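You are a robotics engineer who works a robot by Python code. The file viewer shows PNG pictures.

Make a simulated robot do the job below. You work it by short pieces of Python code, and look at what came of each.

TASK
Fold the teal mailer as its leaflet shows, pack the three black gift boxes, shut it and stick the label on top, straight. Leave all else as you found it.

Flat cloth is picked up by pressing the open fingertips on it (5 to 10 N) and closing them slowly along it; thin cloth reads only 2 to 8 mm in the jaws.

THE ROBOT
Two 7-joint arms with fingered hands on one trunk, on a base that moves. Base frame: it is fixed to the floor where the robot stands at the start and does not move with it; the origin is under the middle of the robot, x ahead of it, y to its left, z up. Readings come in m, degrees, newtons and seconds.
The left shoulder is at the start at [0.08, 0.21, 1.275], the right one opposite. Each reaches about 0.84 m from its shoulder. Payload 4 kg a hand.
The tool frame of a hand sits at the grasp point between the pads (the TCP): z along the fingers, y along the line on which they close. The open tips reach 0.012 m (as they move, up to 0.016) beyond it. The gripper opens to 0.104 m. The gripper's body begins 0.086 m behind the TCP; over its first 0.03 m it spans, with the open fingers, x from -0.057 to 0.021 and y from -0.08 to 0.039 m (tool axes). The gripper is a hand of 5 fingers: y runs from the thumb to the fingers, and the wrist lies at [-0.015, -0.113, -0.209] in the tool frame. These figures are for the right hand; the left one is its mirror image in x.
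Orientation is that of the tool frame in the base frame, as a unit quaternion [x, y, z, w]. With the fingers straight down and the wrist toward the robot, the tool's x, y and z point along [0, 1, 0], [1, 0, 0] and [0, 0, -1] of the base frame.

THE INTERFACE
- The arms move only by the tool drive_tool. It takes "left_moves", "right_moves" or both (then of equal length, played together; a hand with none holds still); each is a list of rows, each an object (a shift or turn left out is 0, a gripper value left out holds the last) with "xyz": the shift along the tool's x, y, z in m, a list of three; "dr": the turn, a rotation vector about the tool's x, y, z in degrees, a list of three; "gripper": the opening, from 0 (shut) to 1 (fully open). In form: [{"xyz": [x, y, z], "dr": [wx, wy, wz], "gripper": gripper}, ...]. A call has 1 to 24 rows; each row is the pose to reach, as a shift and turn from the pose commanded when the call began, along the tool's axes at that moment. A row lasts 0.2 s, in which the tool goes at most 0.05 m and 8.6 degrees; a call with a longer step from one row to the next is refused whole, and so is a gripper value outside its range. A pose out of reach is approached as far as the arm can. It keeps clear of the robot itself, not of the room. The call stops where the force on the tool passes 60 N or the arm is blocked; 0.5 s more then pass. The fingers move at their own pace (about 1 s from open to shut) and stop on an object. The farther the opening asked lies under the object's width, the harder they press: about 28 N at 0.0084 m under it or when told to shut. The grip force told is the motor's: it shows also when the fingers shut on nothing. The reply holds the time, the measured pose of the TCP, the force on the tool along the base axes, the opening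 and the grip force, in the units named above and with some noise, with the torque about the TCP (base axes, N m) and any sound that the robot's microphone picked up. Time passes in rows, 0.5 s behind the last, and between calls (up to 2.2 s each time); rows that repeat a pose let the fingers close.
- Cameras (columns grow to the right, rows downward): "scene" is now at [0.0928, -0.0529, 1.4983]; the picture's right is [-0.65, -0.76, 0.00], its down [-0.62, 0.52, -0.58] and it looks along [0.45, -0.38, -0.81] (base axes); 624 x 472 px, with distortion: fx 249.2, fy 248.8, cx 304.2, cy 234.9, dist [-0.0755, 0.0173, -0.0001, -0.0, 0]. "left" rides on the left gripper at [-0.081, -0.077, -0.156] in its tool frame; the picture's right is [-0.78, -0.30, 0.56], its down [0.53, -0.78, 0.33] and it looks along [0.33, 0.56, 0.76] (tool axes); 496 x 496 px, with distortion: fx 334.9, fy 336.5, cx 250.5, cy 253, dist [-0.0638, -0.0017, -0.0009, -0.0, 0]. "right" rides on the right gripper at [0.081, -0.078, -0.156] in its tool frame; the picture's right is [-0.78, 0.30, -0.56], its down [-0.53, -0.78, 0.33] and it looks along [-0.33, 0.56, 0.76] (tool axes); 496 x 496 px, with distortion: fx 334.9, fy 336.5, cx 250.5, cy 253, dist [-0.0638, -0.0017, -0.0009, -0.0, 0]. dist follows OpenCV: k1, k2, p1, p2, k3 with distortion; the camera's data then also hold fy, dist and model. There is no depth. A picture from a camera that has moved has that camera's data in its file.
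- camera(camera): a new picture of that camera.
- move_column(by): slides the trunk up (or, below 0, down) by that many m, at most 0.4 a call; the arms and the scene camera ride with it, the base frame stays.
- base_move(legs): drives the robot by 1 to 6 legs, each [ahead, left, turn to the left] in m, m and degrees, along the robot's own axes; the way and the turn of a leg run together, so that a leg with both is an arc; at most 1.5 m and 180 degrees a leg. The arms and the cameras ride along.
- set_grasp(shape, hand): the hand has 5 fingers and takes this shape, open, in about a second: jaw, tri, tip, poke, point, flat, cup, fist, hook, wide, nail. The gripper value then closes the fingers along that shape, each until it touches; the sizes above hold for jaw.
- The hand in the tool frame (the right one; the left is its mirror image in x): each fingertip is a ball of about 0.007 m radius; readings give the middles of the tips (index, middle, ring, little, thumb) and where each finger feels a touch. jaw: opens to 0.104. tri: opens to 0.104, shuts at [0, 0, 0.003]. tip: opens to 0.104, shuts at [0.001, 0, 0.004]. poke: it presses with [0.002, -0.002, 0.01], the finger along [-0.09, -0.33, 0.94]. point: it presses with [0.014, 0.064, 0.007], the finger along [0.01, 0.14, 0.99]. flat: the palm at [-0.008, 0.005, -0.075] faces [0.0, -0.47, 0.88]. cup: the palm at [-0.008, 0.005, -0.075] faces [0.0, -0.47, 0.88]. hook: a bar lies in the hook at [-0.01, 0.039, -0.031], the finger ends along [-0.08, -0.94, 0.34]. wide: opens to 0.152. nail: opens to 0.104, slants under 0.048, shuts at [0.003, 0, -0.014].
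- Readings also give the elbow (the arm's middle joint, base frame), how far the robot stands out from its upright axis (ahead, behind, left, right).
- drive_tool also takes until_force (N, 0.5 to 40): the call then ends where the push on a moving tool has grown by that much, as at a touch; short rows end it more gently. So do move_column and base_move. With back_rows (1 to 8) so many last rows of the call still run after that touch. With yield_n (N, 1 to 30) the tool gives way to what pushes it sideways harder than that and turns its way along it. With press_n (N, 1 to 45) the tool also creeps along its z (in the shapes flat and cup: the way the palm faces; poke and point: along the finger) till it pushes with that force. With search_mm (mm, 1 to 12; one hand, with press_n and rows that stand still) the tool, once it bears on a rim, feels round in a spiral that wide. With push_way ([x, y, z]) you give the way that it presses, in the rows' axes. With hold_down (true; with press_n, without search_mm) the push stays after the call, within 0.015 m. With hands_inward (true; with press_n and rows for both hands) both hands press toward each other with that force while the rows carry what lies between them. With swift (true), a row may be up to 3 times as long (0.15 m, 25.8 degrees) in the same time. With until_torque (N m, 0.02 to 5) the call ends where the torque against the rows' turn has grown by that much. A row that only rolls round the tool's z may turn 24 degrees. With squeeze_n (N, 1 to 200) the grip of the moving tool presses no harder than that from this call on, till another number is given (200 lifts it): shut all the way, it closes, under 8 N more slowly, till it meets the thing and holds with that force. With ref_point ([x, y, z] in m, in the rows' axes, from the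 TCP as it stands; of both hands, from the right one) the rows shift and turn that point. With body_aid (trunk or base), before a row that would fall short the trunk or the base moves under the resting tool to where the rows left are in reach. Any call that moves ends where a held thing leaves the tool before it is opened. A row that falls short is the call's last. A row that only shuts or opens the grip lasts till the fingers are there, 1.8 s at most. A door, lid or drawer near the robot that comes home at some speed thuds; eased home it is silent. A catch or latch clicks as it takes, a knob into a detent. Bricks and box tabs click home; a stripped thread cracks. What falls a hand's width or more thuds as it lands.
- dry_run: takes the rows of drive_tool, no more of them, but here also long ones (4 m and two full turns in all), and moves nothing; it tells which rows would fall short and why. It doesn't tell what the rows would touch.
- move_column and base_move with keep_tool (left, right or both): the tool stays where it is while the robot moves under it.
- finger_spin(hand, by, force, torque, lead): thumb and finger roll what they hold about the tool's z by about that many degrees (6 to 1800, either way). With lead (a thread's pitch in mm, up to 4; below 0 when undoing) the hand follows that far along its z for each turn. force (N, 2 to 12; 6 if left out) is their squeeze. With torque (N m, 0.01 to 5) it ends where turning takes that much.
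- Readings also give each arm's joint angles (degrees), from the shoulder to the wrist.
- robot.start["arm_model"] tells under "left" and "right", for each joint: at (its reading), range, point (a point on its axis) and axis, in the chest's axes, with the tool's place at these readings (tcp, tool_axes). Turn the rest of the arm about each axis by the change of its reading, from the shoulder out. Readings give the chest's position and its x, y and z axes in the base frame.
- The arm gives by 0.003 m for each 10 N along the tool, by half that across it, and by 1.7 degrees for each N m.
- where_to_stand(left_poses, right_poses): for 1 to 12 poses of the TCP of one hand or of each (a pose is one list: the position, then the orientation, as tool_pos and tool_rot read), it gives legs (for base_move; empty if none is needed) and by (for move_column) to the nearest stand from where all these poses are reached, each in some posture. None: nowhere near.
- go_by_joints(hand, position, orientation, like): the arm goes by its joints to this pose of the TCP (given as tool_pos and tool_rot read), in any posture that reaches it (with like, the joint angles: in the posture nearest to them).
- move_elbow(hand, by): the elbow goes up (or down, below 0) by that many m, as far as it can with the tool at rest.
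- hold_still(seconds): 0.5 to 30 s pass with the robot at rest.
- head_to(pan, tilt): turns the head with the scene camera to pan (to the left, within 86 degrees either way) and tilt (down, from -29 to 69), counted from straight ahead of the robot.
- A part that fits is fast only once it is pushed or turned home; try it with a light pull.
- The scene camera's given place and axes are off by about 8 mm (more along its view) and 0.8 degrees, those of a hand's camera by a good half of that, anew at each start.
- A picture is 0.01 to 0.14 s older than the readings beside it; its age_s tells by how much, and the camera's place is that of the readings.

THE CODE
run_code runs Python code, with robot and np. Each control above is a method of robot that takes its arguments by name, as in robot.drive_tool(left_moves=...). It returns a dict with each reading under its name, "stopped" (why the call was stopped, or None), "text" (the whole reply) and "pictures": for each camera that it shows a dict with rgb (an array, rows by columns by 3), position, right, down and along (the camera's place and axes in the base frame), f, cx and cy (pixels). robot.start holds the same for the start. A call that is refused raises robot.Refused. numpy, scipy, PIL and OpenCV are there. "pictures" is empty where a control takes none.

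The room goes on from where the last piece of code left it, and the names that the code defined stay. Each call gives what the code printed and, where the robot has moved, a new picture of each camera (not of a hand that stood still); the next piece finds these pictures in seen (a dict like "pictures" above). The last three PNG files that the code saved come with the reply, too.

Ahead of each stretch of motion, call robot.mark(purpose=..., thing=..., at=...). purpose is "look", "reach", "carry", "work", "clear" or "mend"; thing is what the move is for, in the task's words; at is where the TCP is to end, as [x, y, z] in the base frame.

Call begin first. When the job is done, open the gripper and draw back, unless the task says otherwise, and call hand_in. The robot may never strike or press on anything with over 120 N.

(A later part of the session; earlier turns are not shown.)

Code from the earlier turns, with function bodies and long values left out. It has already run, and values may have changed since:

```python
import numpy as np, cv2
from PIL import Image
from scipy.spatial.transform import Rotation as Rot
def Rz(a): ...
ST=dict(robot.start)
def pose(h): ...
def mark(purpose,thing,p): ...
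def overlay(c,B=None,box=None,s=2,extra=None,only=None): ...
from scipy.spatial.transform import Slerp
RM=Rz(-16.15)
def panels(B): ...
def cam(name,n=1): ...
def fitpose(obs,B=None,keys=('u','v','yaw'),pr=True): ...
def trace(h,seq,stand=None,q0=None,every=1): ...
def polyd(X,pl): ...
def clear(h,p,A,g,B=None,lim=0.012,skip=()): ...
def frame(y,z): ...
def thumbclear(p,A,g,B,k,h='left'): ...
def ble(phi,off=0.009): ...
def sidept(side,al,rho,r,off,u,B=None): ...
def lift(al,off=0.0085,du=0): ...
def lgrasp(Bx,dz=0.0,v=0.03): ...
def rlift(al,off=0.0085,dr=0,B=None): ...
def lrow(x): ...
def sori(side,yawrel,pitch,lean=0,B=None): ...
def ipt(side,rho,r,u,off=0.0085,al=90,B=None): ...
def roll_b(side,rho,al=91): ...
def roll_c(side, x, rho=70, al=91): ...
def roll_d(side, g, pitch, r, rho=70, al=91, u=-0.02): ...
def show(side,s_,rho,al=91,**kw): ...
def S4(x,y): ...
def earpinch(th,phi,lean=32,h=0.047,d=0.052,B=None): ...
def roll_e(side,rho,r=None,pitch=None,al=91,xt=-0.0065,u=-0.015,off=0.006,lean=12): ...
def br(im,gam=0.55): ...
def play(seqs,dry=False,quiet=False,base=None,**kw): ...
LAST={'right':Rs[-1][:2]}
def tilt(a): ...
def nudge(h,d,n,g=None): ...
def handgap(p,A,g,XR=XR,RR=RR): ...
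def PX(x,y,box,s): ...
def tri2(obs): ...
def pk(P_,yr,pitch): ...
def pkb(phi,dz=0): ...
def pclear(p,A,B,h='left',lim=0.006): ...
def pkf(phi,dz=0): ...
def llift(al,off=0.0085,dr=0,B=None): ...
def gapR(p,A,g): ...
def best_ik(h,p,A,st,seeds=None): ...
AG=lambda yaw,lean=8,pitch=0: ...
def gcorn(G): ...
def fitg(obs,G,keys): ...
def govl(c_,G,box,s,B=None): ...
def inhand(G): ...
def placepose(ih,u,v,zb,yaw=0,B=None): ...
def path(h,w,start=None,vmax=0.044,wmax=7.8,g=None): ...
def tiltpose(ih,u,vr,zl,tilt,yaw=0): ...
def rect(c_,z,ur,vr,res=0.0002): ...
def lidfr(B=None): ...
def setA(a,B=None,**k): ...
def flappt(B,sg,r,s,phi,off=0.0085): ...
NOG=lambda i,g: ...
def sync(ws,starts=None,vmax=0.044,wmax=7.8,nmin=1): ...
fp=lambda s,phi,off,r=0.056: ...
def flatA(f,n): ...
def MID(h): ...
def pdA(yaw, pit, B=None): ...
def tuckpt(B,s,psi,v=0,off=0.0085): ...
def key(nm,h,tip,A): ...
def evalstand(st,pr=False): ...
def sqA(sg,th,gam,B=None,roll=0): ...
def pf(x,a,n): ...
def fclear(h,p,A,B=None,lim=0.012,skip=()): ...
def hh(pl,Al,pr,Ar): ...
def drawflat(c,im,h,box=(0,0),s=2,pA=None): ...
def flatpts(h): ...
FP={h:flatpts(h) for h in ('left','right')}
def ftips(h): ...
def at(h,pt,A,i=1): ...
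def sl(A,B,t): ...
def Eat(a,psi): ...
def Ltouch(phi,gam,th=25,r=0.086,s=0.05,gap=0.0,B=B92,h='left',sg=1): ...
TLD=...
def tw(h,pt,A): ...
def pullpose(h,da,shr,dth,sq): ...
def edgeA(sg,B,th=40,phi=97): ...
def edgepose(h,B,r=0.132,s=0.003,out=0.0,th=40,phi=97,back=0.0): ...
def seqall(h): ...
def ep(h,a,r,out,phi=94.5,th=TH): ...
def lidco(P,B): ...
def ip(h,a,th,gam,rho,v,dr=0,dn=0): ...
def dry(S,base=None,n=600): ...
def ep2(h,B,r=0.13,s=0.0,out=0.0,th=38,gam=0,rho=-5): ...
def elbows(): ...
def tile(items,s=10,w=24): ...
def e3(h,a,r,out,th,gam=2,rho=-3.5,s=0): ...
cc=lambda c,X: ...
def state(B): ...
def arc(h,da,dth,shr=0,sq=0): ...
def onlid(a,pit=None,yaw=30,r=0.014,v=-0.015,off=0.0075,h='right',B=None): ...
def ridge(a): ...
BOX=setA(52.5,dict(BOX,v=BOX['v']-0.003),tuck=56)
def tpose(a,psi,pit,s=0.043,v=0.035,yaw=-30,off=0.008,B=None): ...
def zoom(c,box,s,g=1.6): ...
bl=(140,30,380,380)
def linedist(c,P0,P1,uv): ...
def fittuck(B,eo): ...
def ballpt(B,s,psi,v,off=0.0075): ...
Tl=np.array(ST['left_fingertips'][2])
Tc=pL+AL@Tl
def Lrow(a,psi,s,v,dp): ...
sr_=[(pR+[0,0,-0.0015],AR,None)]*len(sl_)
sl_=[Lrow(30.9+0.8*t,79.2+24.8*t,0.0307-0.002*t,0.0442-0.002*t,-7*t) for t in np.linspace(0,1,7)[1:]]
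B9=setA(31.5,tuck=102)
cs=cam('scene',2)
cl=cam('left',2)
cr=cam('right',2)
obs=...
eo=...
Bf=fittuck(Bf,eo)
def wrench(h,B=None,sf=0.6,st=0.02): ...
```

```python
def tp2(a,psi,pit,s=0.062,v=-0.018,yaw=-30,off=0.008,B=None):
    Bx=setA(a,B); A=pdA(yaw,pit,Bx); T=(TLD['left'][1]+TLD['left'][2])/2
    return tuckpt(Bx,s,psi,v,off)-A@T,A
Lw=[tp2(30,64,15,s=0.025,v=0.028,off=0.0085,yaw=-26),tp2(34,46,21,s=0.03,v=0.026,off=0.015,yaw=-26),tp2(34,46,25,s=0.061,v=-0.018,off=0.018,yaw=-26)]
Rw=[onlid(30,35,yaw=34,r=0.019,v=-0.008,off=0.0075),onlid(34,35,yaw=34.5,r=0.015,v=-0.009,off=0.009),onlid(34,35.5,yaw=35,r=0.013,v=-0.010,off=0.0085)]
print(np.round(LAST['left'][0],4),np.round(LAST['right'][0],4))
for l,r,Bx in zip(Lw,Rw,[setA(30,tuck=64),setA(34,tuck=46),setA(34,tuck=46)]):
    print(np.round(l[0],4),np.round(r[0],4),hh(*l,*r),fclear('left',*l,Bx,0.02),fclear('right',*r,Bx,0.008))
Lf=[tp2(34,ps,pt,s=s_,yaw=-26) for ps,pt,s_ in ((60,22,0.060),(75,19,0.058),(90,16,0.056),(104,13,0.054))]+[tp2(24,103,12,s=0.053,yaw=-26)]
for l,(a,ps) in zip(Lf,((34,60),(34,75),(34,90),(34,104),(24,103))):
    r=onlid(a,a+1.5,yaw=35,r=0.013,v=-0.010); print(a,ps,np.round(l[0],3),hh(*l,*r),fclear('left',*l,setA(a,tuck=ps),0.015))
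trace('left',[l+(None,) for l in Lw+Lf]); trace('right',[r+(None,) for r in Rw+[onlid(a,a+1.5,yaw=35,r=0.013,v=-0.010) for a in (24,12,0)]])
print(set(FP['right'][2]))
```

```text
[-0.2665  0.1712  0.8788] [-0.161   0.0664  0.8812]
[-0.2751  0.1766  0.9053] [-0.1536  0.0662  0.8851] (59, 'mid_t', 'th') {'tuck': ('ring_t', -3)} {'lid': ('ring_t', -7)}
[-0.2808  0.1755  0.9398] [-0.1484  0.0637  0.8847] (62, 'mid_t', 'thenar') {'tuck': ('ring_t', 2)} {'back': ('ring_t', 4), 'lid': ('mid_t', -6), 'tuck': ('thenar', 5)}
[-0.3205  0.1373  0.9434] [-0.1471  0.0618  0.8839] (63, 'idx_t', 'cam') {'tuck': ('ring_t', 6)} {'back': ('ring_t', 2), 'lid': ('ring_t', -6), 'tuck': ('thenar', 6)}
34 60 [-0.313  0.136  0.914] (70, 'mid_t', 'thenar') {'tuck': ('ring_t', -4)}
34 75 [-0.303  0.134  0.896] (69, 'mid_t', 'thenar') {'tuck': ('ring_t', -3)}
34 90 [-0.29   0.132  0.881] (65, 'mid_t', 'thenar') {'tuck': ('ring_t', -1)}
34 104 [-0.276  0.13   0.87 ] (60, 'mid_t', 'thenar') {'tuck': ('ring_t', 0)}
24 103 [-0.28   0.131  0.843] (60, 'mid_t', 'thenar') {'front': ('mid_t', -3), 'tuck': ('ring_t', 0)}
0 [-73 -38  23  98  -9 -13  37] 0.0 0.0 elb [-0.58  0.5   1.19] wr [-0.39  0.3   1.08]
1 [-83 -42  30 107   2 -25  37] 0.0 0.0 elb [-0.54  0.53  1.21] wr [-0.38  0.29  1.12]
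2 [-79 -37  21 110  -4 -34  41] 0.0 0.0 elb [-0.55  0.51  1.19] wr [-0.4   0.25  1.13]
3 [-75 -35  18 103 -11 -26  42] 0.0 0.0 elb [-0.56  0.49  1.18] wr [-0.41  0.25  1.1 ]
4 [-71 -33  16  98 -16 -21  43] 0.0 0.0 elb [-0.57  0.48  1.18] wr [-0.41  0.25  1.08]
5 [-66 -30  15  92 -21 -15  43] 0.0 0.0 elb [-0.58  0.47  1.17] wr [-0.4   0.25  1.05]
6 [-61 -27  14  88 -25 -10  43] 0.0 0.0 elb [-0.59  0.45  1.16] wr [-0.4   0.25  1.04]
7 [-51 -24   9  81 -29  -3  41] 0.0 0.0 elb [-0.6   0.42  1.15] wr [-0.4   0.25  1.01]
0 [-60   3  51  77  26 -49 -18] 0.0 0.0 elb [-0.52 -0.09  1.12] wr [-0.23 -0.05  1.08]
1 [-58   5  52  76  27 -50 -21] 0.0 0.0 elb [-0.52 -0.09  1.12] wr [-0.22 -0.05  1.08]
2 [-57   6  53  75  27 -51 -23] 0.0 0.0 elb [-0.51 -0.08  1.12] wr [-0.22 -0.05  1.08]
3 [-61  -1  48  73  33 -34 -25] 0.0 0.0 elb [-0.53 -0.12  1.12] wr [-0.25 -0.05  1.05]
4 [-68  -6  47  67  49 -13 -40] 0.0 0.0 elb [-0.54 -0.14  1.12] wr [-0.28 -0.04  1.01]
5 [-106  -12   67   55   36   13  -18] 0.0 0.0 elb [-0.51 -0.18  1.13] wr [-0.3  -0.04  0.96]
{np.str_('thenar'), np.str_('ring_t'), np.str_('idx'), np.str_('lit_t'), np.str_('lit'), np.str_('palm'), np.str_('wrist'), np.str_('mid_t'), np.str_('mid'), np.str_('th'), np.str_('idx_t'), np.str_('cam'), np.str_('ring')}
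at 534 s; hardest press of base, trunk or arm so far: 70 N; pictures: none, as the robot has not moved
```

```python
S=sync({'left':Lw,'right':Rw},starts=dict(LAST),vmax=0.016,wmax=4)
print(len(S['left']))
mark('mend','tuck of the mailer',Lw[-1][0])
r_=play(S,base=dict(LAST))
B9=setA(35,tuck=46); state(B9); wrench('right',B9)
cs=cam('scene',2); cl=cam('left',2); cr=cam('right',2)
Image.fromarray(overlay(cs,B9,(240,210,380,320),7,only=['lid','tuck','front'])).save('a.png')
Image.fromarray(overlay(cl,B9,None,2,only=['lid','tuck','front'])).save('b.png')
Image.fromarray(overlay(cr,B9,None,2,only=['lid','tuck','front'])).save('c.png')
```

```text
10
t 536.5 stopped: None
  > right_touch: [-, -, [-0.0321, 0.0929, -0.0166], -, [0.0232, 0.0059, -0.0656]]
  > hardest press of base, trunk or arm so far: 70 N
  > stops so far: 1
  left p [-0.3206  0.1373  0.9443] z [-0.02 -0.2  -0.98] y [ 0.85 -0.52  0.09] F [-0.4 -0.2  0.4] op 0.0 gf 0.0 q [-81 -38  21 111  -7 -34  44]
  right p [-0.1451  0.0625  0.8836] z [-0.15  0.3  -0.94] y [ 0.93  0.36 -0.03] F [1.2 1.1 2.2] op 0.096 gf 0.0 q [-58   5  52  76  28 -51 -22]
left [[0.2246, 0.0439, -0.0437], [0.2072, 0.0346, -0.0305], [0.2056, 0.0319, -0.0062], [0.219, 0.0339, 0.0254], [0.2784, 0.0458, -0.0515]] [None, [0.1992, 0.0309, -0.0298], [0.1976, 0.03, -0.006], None, None]
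right [[0.0345, -0.0078, 0.0037], [0.0112, -0.007, -0.0106], [0.0075, -0.0062, -0.0311], [0.0152, -0.01, -0.0645], [0.0873, -0.01, 0.0013]] [None, None, [0.0084, -0.0001, -0.032], None, [0.1219, -0.0027, -0.044]]
right F on box (box axes) [-1.09 -0.57 -2.36] raw [-1.1 -1.3 -2.2] closing moment lid 0.166 tuck -0.219 res T [0.01 0.   0.02]
at 536 s; hardest press of base, trunk or arm so far: 70 N; pictures: scene, right, left, a.png, b.png, c.png
```

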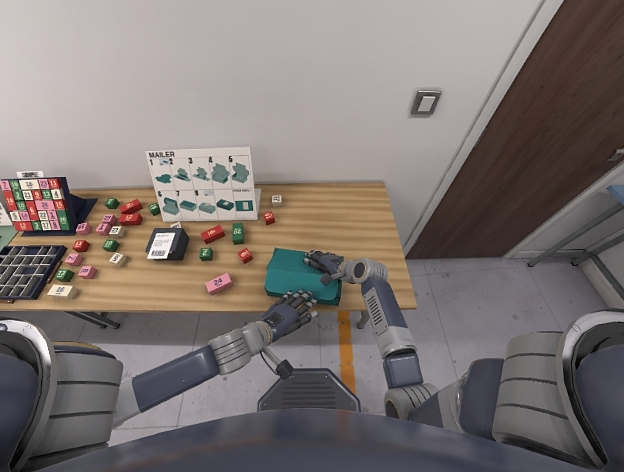

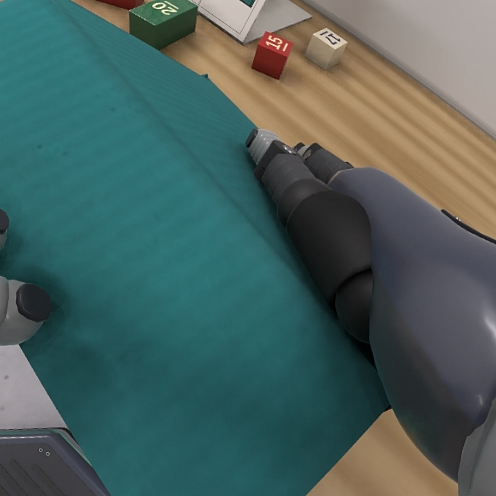

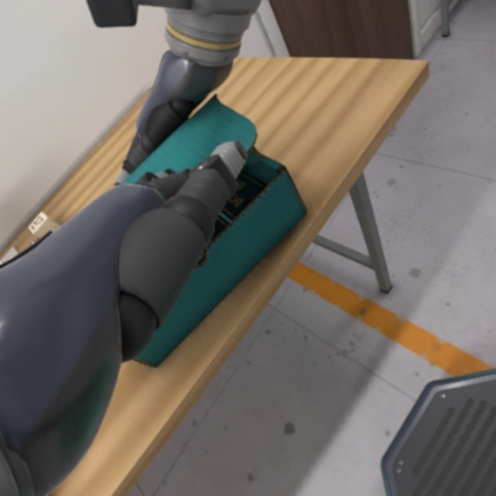

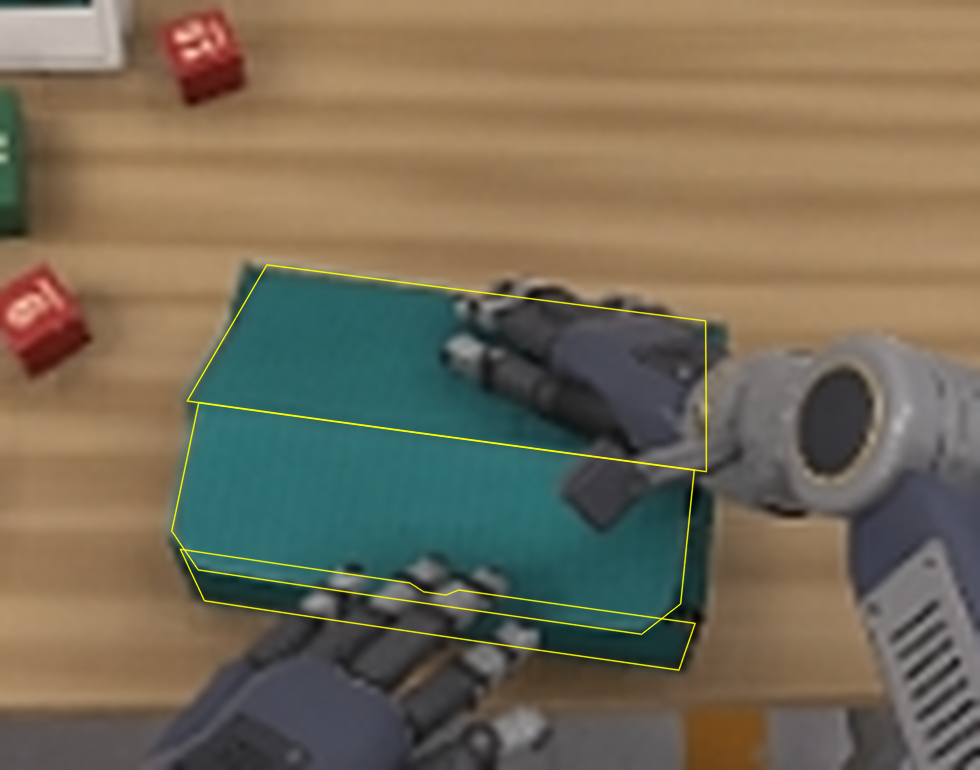

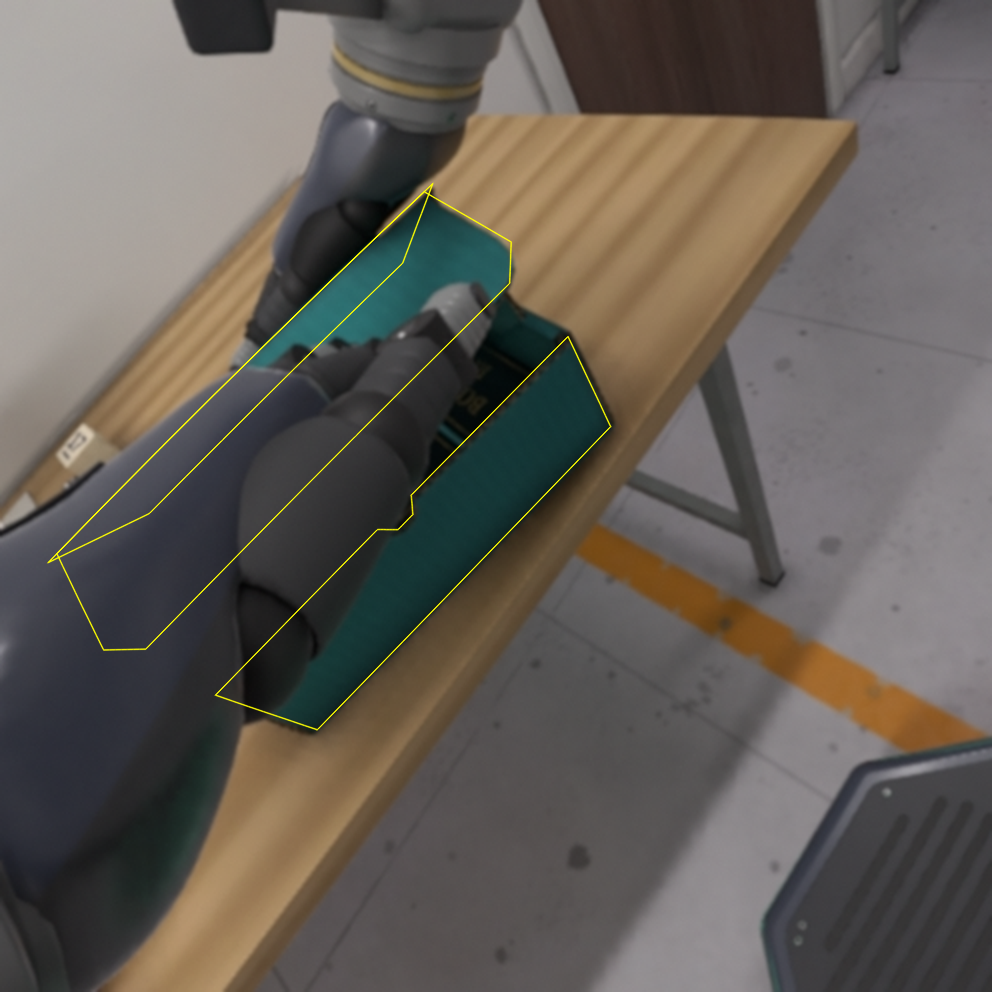

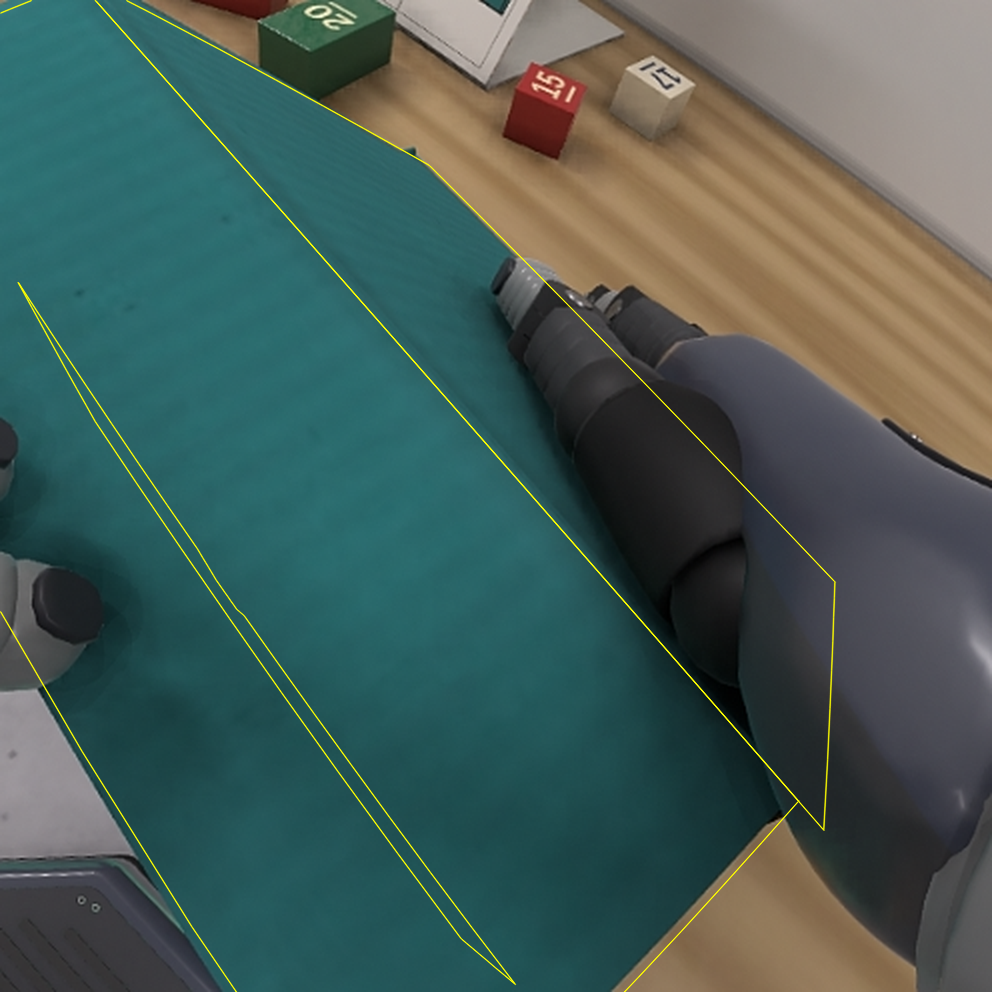

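```python
BOX['u']-=0.0005; BOX['yaw']=-9.3
Lf=[tp2(34,ps,pt,s=s_,yaw=-26,off=o) for ps,pt,s_,o in ((46,25,0.062,0.0095),(60,22,0.061,0.007),(75,19,0.060,0.0065),(88,16,0.058,0.006),(98,14,0.057,0.006))]
sl_=path('left',Lf,start=LAST['left'],vmax=0.009,wmax=3,g=NOG); n=len(sl_); print(n)
Rq=onlid(34,36.5,yaw=35,r=0.012,v=-0.010,off=0.0045); pR,AR=LAST['right']
sr_=[(pR+(Rq[0]-pR)*min(1,(i+1)/3),Slerp([0,1],Rot.from_matrix([AR,Rq[1]]))(min(1,(i+1)/3)).as_matrix(),None) for i in range(n)]
mark('work','tuck of the mailer',Lf[-1][0])
r_=play({'left':sl_,'right':sr_},base=dict(LAST))
B9=setA(33,tuck=96); state(B9); wrench('right',B9); wrench('left',B9)
cs=cam('scene',2); cl=cam('left',2); cr=cam('right',2)
Image.fromarray(overlay(cs,B9,(240,210,380,320),7,only=['lid','tuck','front'])).save('a.png')
Image.fromarray(overlay(cl,B9,None,2,only=['lid','tuck','front'])).save('b.png')
Image.fromarray(overlay(cr,B9,None,2,only=['lid','tuck','front'])).save('c.png')
```

```text
12
t 539.4 stopped: None
  > left_touch: [-, -, [0.0364, 0.1049, -0.0234], -, -]
  > right_touch: [-, -, [-0.0331, 0.0952, -0.0199], -, -]
  > hardest press of base, trunk or arm so far: 70 N
  > stops so far: 1
  left p [-0.2813  0.1327  0.873 ] z [ 0.17 -0.24 -0.96] y [ 0.81 -0.53  0.27] F [-3.2  1.7  2.6] op 0.0 gf 0.1 q [-63 -28  14  89 -27 -10  46]
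  right p [-0.1473  0.0627  0.8828] z [-0.16  0.3  -0.94] y [ 0.93  0.36 -0.04] F [ 1.9 -0.9  3.3] op 0.0 gf 0.0 q [-57   5  52  75  28 -51 -23]
left [[0.1693, 0.0633, -0.0439], [0.1522, 0.0525, -0.0291], [0.1516, 0.0524, -0.0057], [0.1644, 0.0542, 0.0263], [0.2215, 0.076, -0.05]] [None, None, [0.1448, 0.0472, -0.0044], None, None]
right [[0.0345, -0.0071, 0.0034], [0.0116, -0.0073, -0.0087], [0.007, -0.0051, -0.0318], [0.015, -0.008, -0.0648], [0.0871, -0.0118, 0.0008]] [None, None, [0.0075, -0.0019, -0.0328], None, None]
right F on box (box axes) [-1.98  0.04 -2.85] raw [-2.   0.6 -3.3] closing moment lid 0.026 tuck -0.496 res T [ 0.03 -0.01 -0.  ]
left F on box (box axes) [ 3.37 -0.68 -2.46] raw [ 3.4 -1.1 -2.6] closing moment lid 0.229 tuck 0.195 res T [ 0.01 -0.    0.01]
at 539 s; hardest press of base, trunk or arm so far: 70 N; pictures: scene, right, left, a.png, b.png, c.png
```

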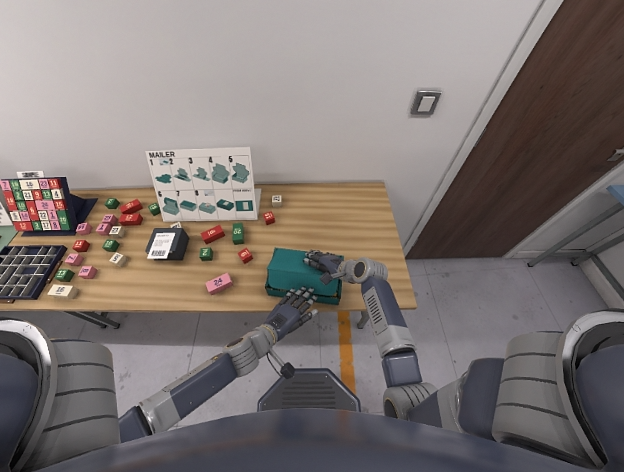

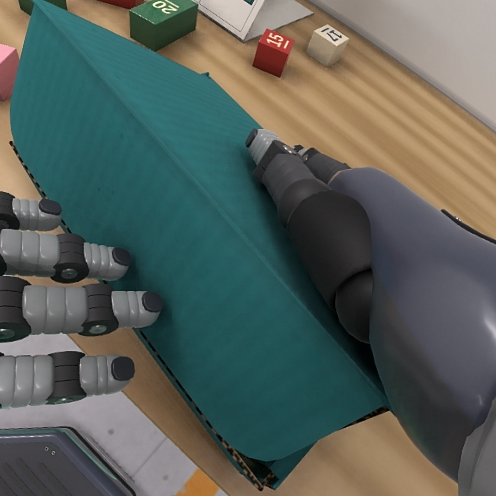

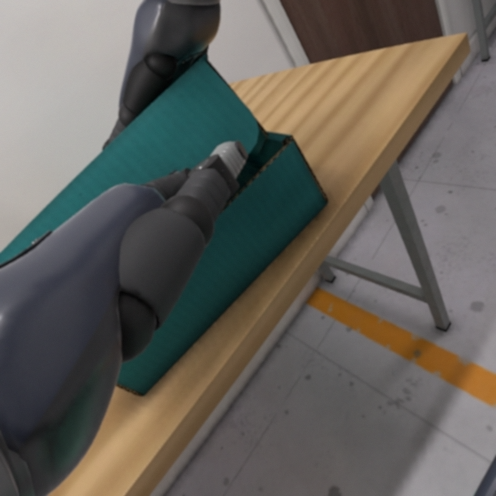

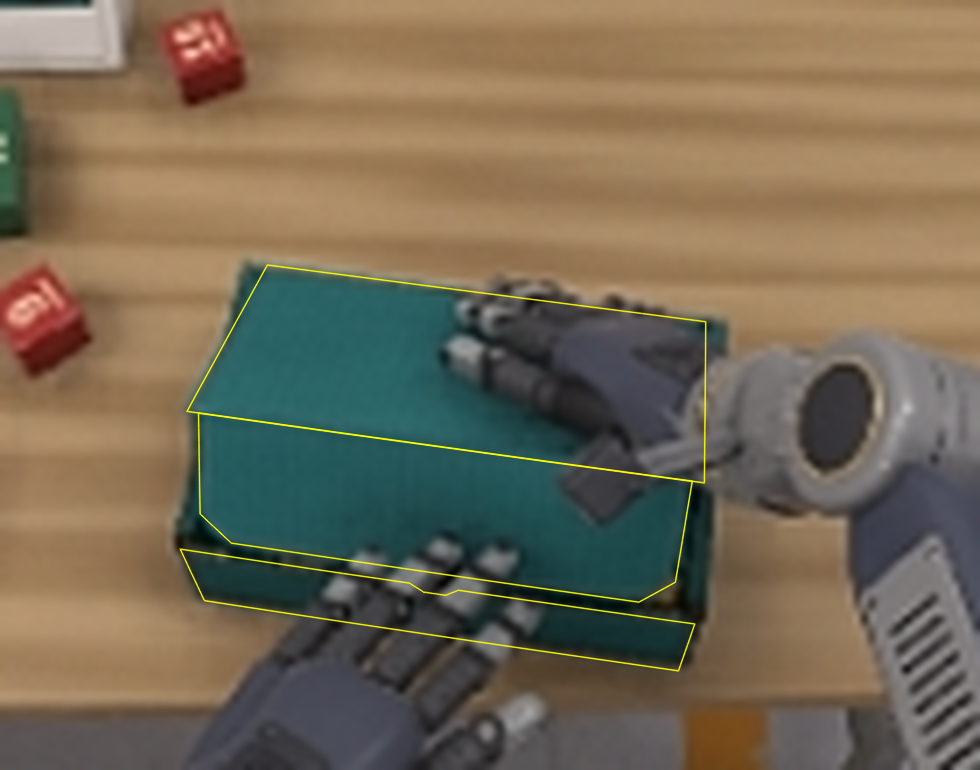

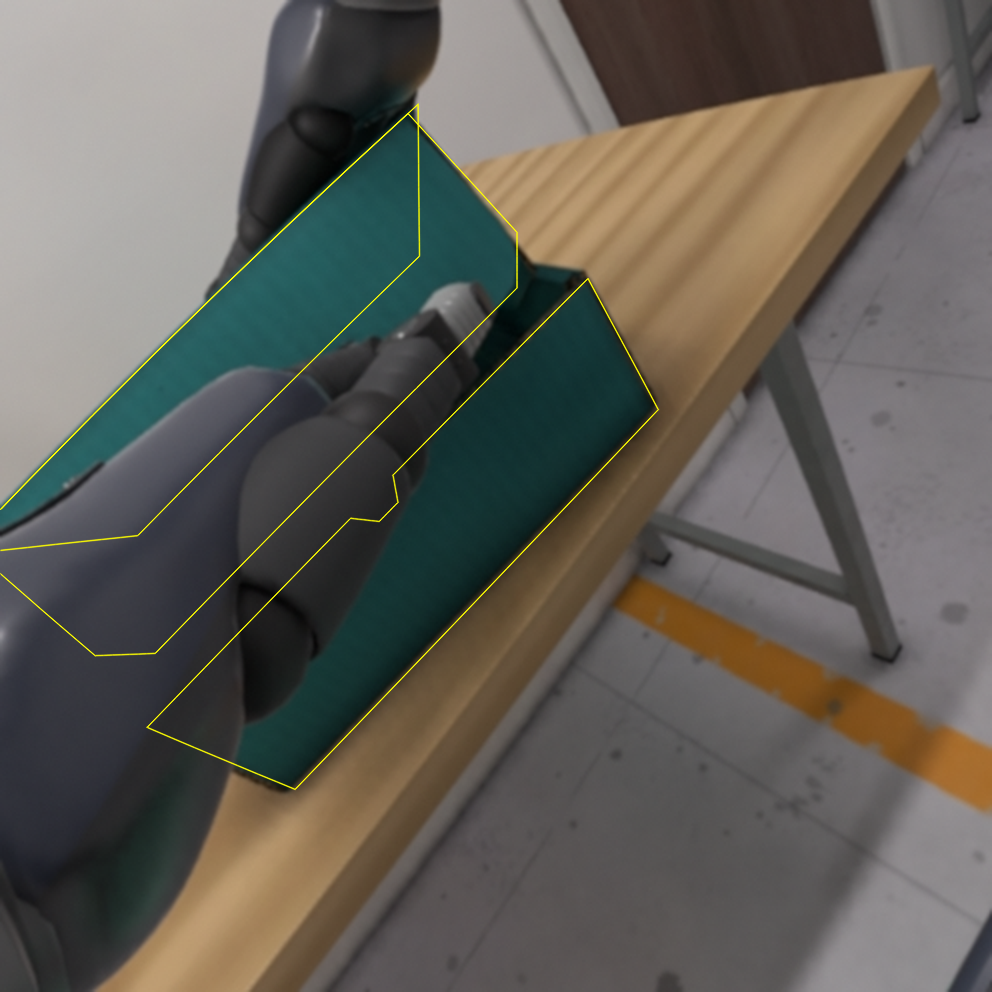

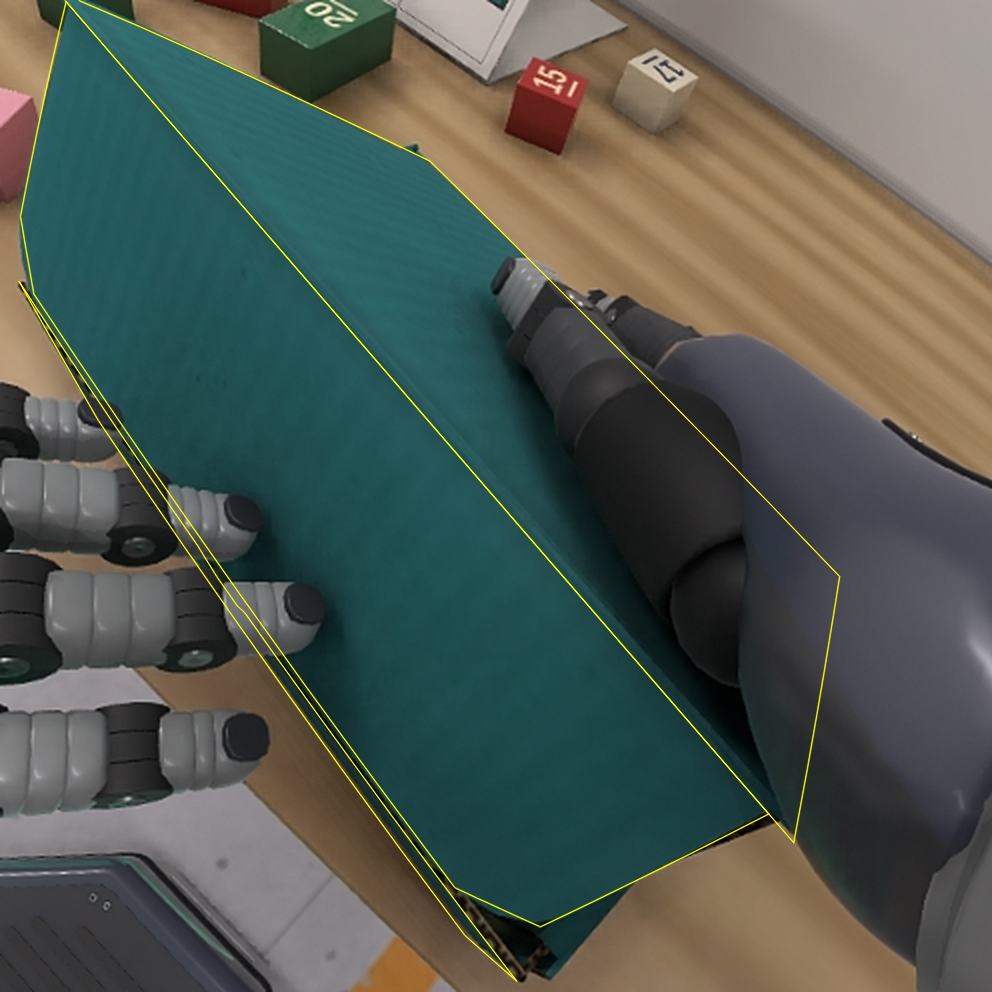

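```python
Lf=[tp2(a,ps,pt,s=s_,yaw=-26,off=o) for a,ps,pt,s_,o in ((33.5,104.5,13,0.0565,0.006),(30.5,107.5,12.5,0.056,0.006))]
Rf=[onlid(33,35.5,yaw=35,r=0.012,v=-0.010,off=0.004),onlid(30,32.5,yaw=35,r=0.0125,v=-0.010,off=0.004)]
S=sync({'left':Lf,'right':Rf},starts=dict(LAST),vmax=0.005,wmax=3); print(len(S['left']))
mark('work','tuck of the mailer',Lf[-1][0])
r_=play(S,base=dict(LAST))
B9=setA(29.5,tuck=105); state(B9); wrench('right',B9); wrench('left',B9)
cs=cam('scene',2); cl=cam('left',2); cr=cam('right',2)
zoom(cl,(180,30,360,230),5).save('a.png')
Image.fromarray(overlay(cr,B9,None,2,only=['lid','tuck','front'])).save('b.png')
zoom(cr,(0,100,360,496),2.7,2).save('c.png')
```

```text
6
t 541.1 stopped: None
  > left_touch: [-, -, [0.0366, 0.1059, -0.0234], -, -]
  > right_touch: [[0.0121, 0.094, -0.0192], [-0.0116, 0.1037, -0.0155], [-0.0327, 0.0957, -0.0196], [-0.055, 0.0749, -0.0314], -]
  > hardest press of base, trunk or arm so far: 70 N
  > stops so far: 1
  left p [-0.2735  0.1298  0.8575] z [ 0.2  -0.24 -0.95] y [ 0.79 -0.53  0.3 ] F [-3.5  1.3  2.3] op 0.0 gf 0.2 q [-58 -26  13  84 -30  -6  45]
  right p [-0.1494  0.0618  0.8761] z [-0.1   0.3  -0.95] y [0.93 0.36 0.01] F [ 2.3 -0.6  3.3] op 0.0 gf 0.0 q [-59   2  51  75  30 -45 -23]
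left [[0.1607, 0.0614, -0.0462], [0.1432, 0.0509, -0.0315], [0.1428, 0.0504, -0.0069], [0.1554, 0.0519, 0.0239], [0.2132, 0.0726, -0.0522]] [None, None, [0.135, 0.0449, -0.0071], None, None]
right [[0.0359, -0.0075, 0.0024], [0.0131, -0.0062, -0.0103], [0.0078, -0.0068, -0.0341], [0.0162, -0.0063, -0.0664], [0.0886, -0.0108, -0.0007]] [[0.0356, -0.0011, 0.0022], [0.0136, -0.0012, -0.0113], [0.0088, -0.0007, -0.0337], [0.0156, -0.0014, -0.0657], None]
right F on box (box axes) [-2.22 -0.09 -3.43] raw [-2.3  0.2 -3.3] closing moment lid 0.075 tuck -0.539 res T [ 0.02  0.   -0.  ]
left F on box (box axes) [ 3.42  0.05 -1.76] raw [ 3.7 -0.7 -2.3] closing moment lid 0.152 tuck 0.175 res T [-0.02 -0.   -0.  ]
at 541 s; hardest press of base, trunk or arm so far: 70 N; pictures: scene, right, left, a.png, b.png, c.png
```

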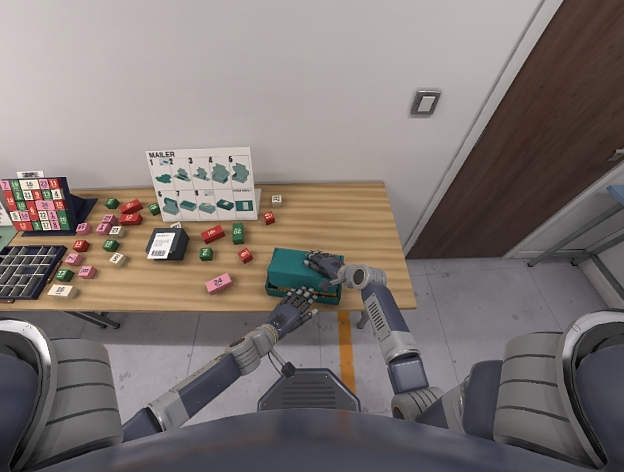

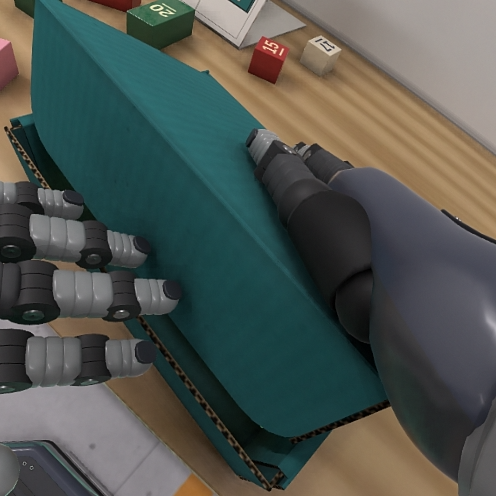

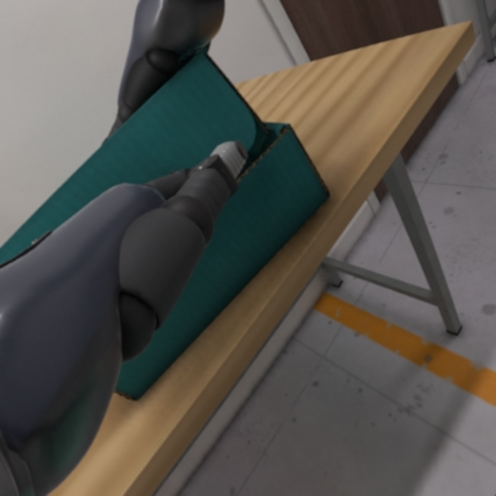

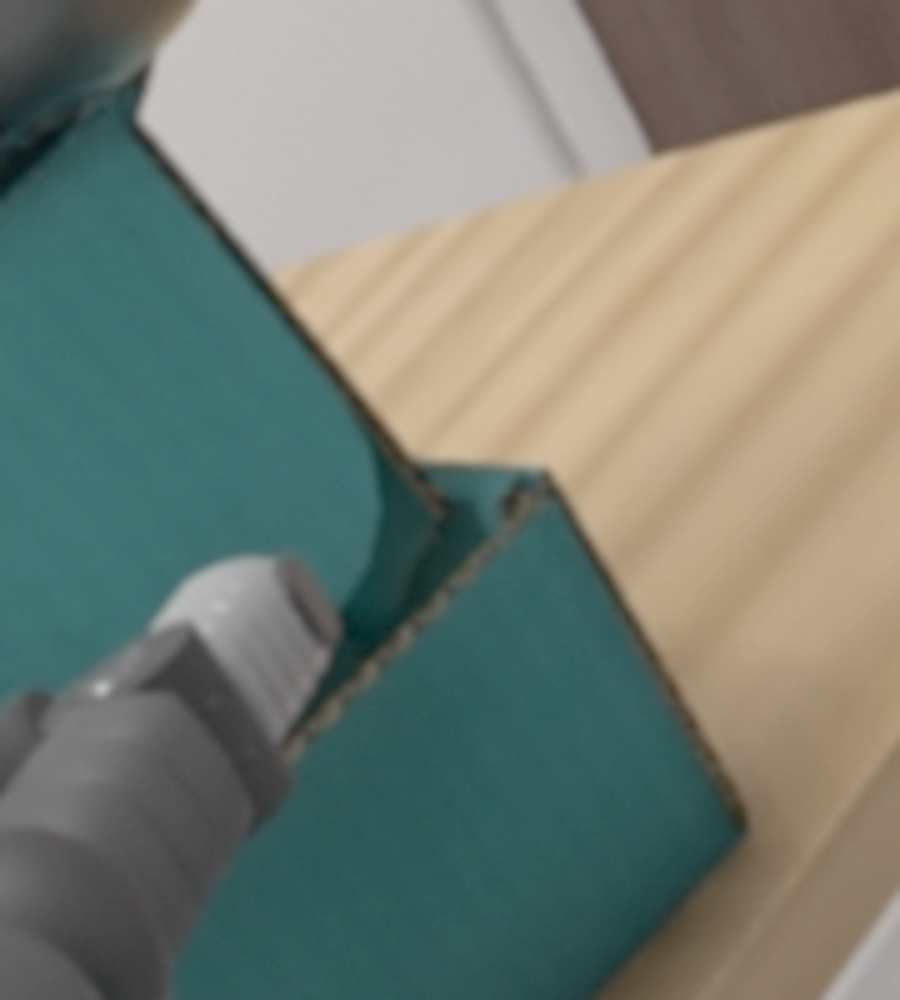

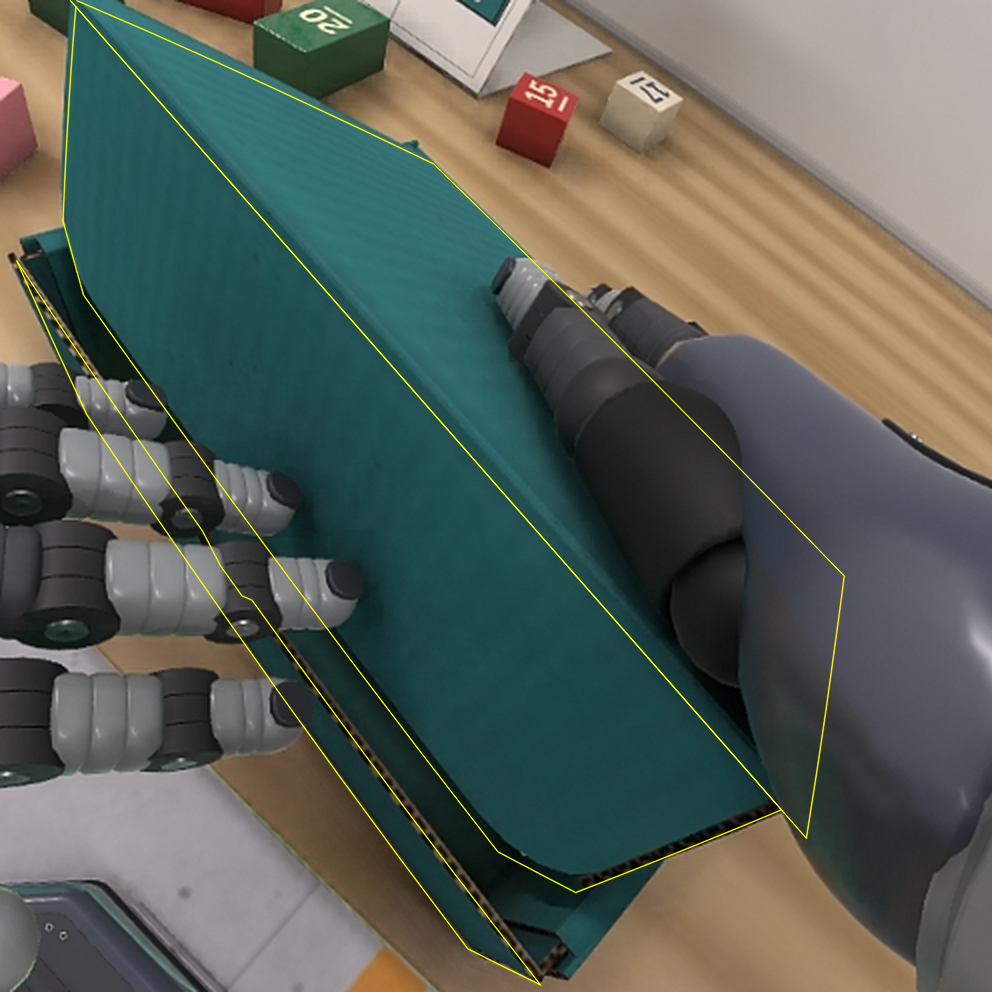

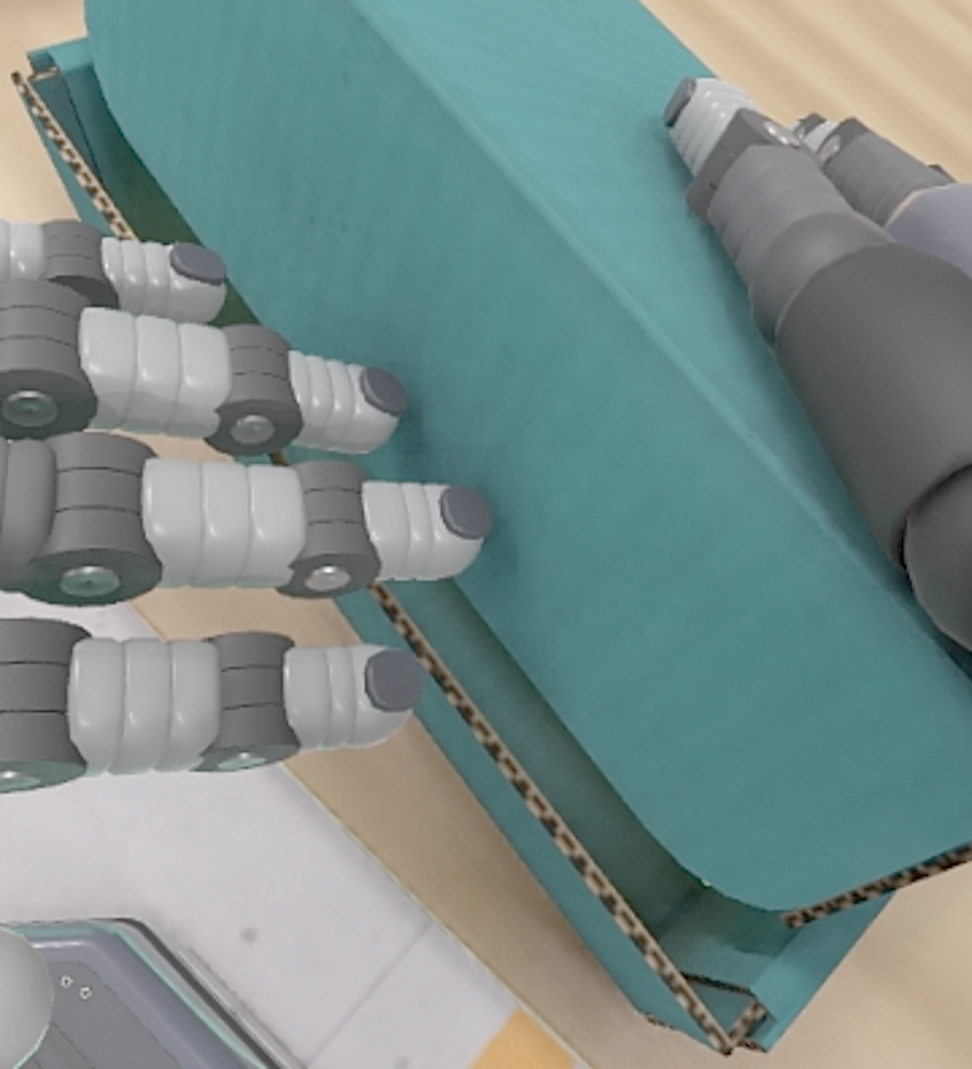

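```python
Lf=[tp2(24.2,107,12,s=0.0555,yaw=-26,off=0.006)]
Rf=[onlid(23.5,25,yaw=35,r=0.013,v=-0.010,off=0.0045)]
S=sync({'left':Lf,'right':Rf},starts=dict(LAST),vmax=0.005,wmax=2); print(len(S['left']))
mark('work','lid of the mailer',Rf[-1][0])
r_=play(S,base=dict(LAST))
B9=setA(23.5,tuck=104); state(B9); wrench('right',B9); wrench('left',B9)
cs=cam('scene',2); cl=cam('left',2); cr=cam('right',2)
zoom(cl,(180,30,360,230),5).save('a.png')
Image.fromarray(overlay(cr,B9,None,2,only=['lid','tuck','front'])).save('b.png')
Rz0=[onlid(a,a+1.5,yaw=35,r=0.014,v=-0.010,off=0.006) for a in (18,12,6,0)]
play({'right':path('right',Rz0,start=LAST['right'],vmax=0.008,wmax=2.5,g=NOG)},dry=True,base=dict(LAST))
```

```text
6
t 542.8 stopped: None
  > left_touch: [-, -, [0.037, 0.1042, -0.0217], -, -]
  > right_touch: [-, [-0.0113, 0.1039, -0.0144], [-0.0326, 0.0951, -0.0188], [-0.0558, 0.0722, -0.0308], -]
  > hardest press of base, trunk or arm so far: 70 N
  > stops so far: 1
  left p [-0.276   0.1315  0.8413] z [ 0.2  -0.24 -0.95] y [ 0.79 -0.53  0.31] F [-3.4  1.3  1.7] op 0.0 gf 0.1 q [-50 -24   9  80 -33  -1  44]
  right p [-0.1472  0.0616  0.8622] z [ 0.03  0.27 -0.96] y [0.92 0.37 0.13] F [ 3.  -0.3  3.6] op 0.0 gf 0.1 q [-62  -3  47  73  34 -31 -24]
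left [[0.1627, 0.0596, -0.0445], [0.1443, 0.051, -0.0298], [0.1429, 0.0523, -0.0052], [0.1565, 0.0511, 0.0256], [0.2161, 0.0657, -0.0506]] [None, None, [0.1355, 0.0483, -0.0047], None, None]
right [[0.0362, -0.007, 0.0033], [0.0136, -0.0063, -0.0094], [0.0084, -0.006, -0.0333], [0.0168, -0.0064, -0.0661], [0.0889, -0.0085, 0.0001]] [None, [0.0132, -0.0007, -0.0097], [0.009, -0.0004, -0.0327], [0.0167, -0.0004, -0.0666], None]
right F on box (box axes) [-3.12 -0.05 -3.22] raw [-3.  -0.2 -3.6] closing moment lid 0.055 tuck -0.577 res T [-0.03 -0.   -0.01]
left F on box (box axes) [ 3.54 -0.55 -1.63] raw [ 3.6 -0.7 -1.7] closing moment lid 0.2 tuck 0.187 res T [-0.02  0.   -0.01]
DRY 12 every row is in reach
at 543 s; hardest press of base, trunk or arm so far: 70 N; pictures: scene, right, left, a.png, b.png
```

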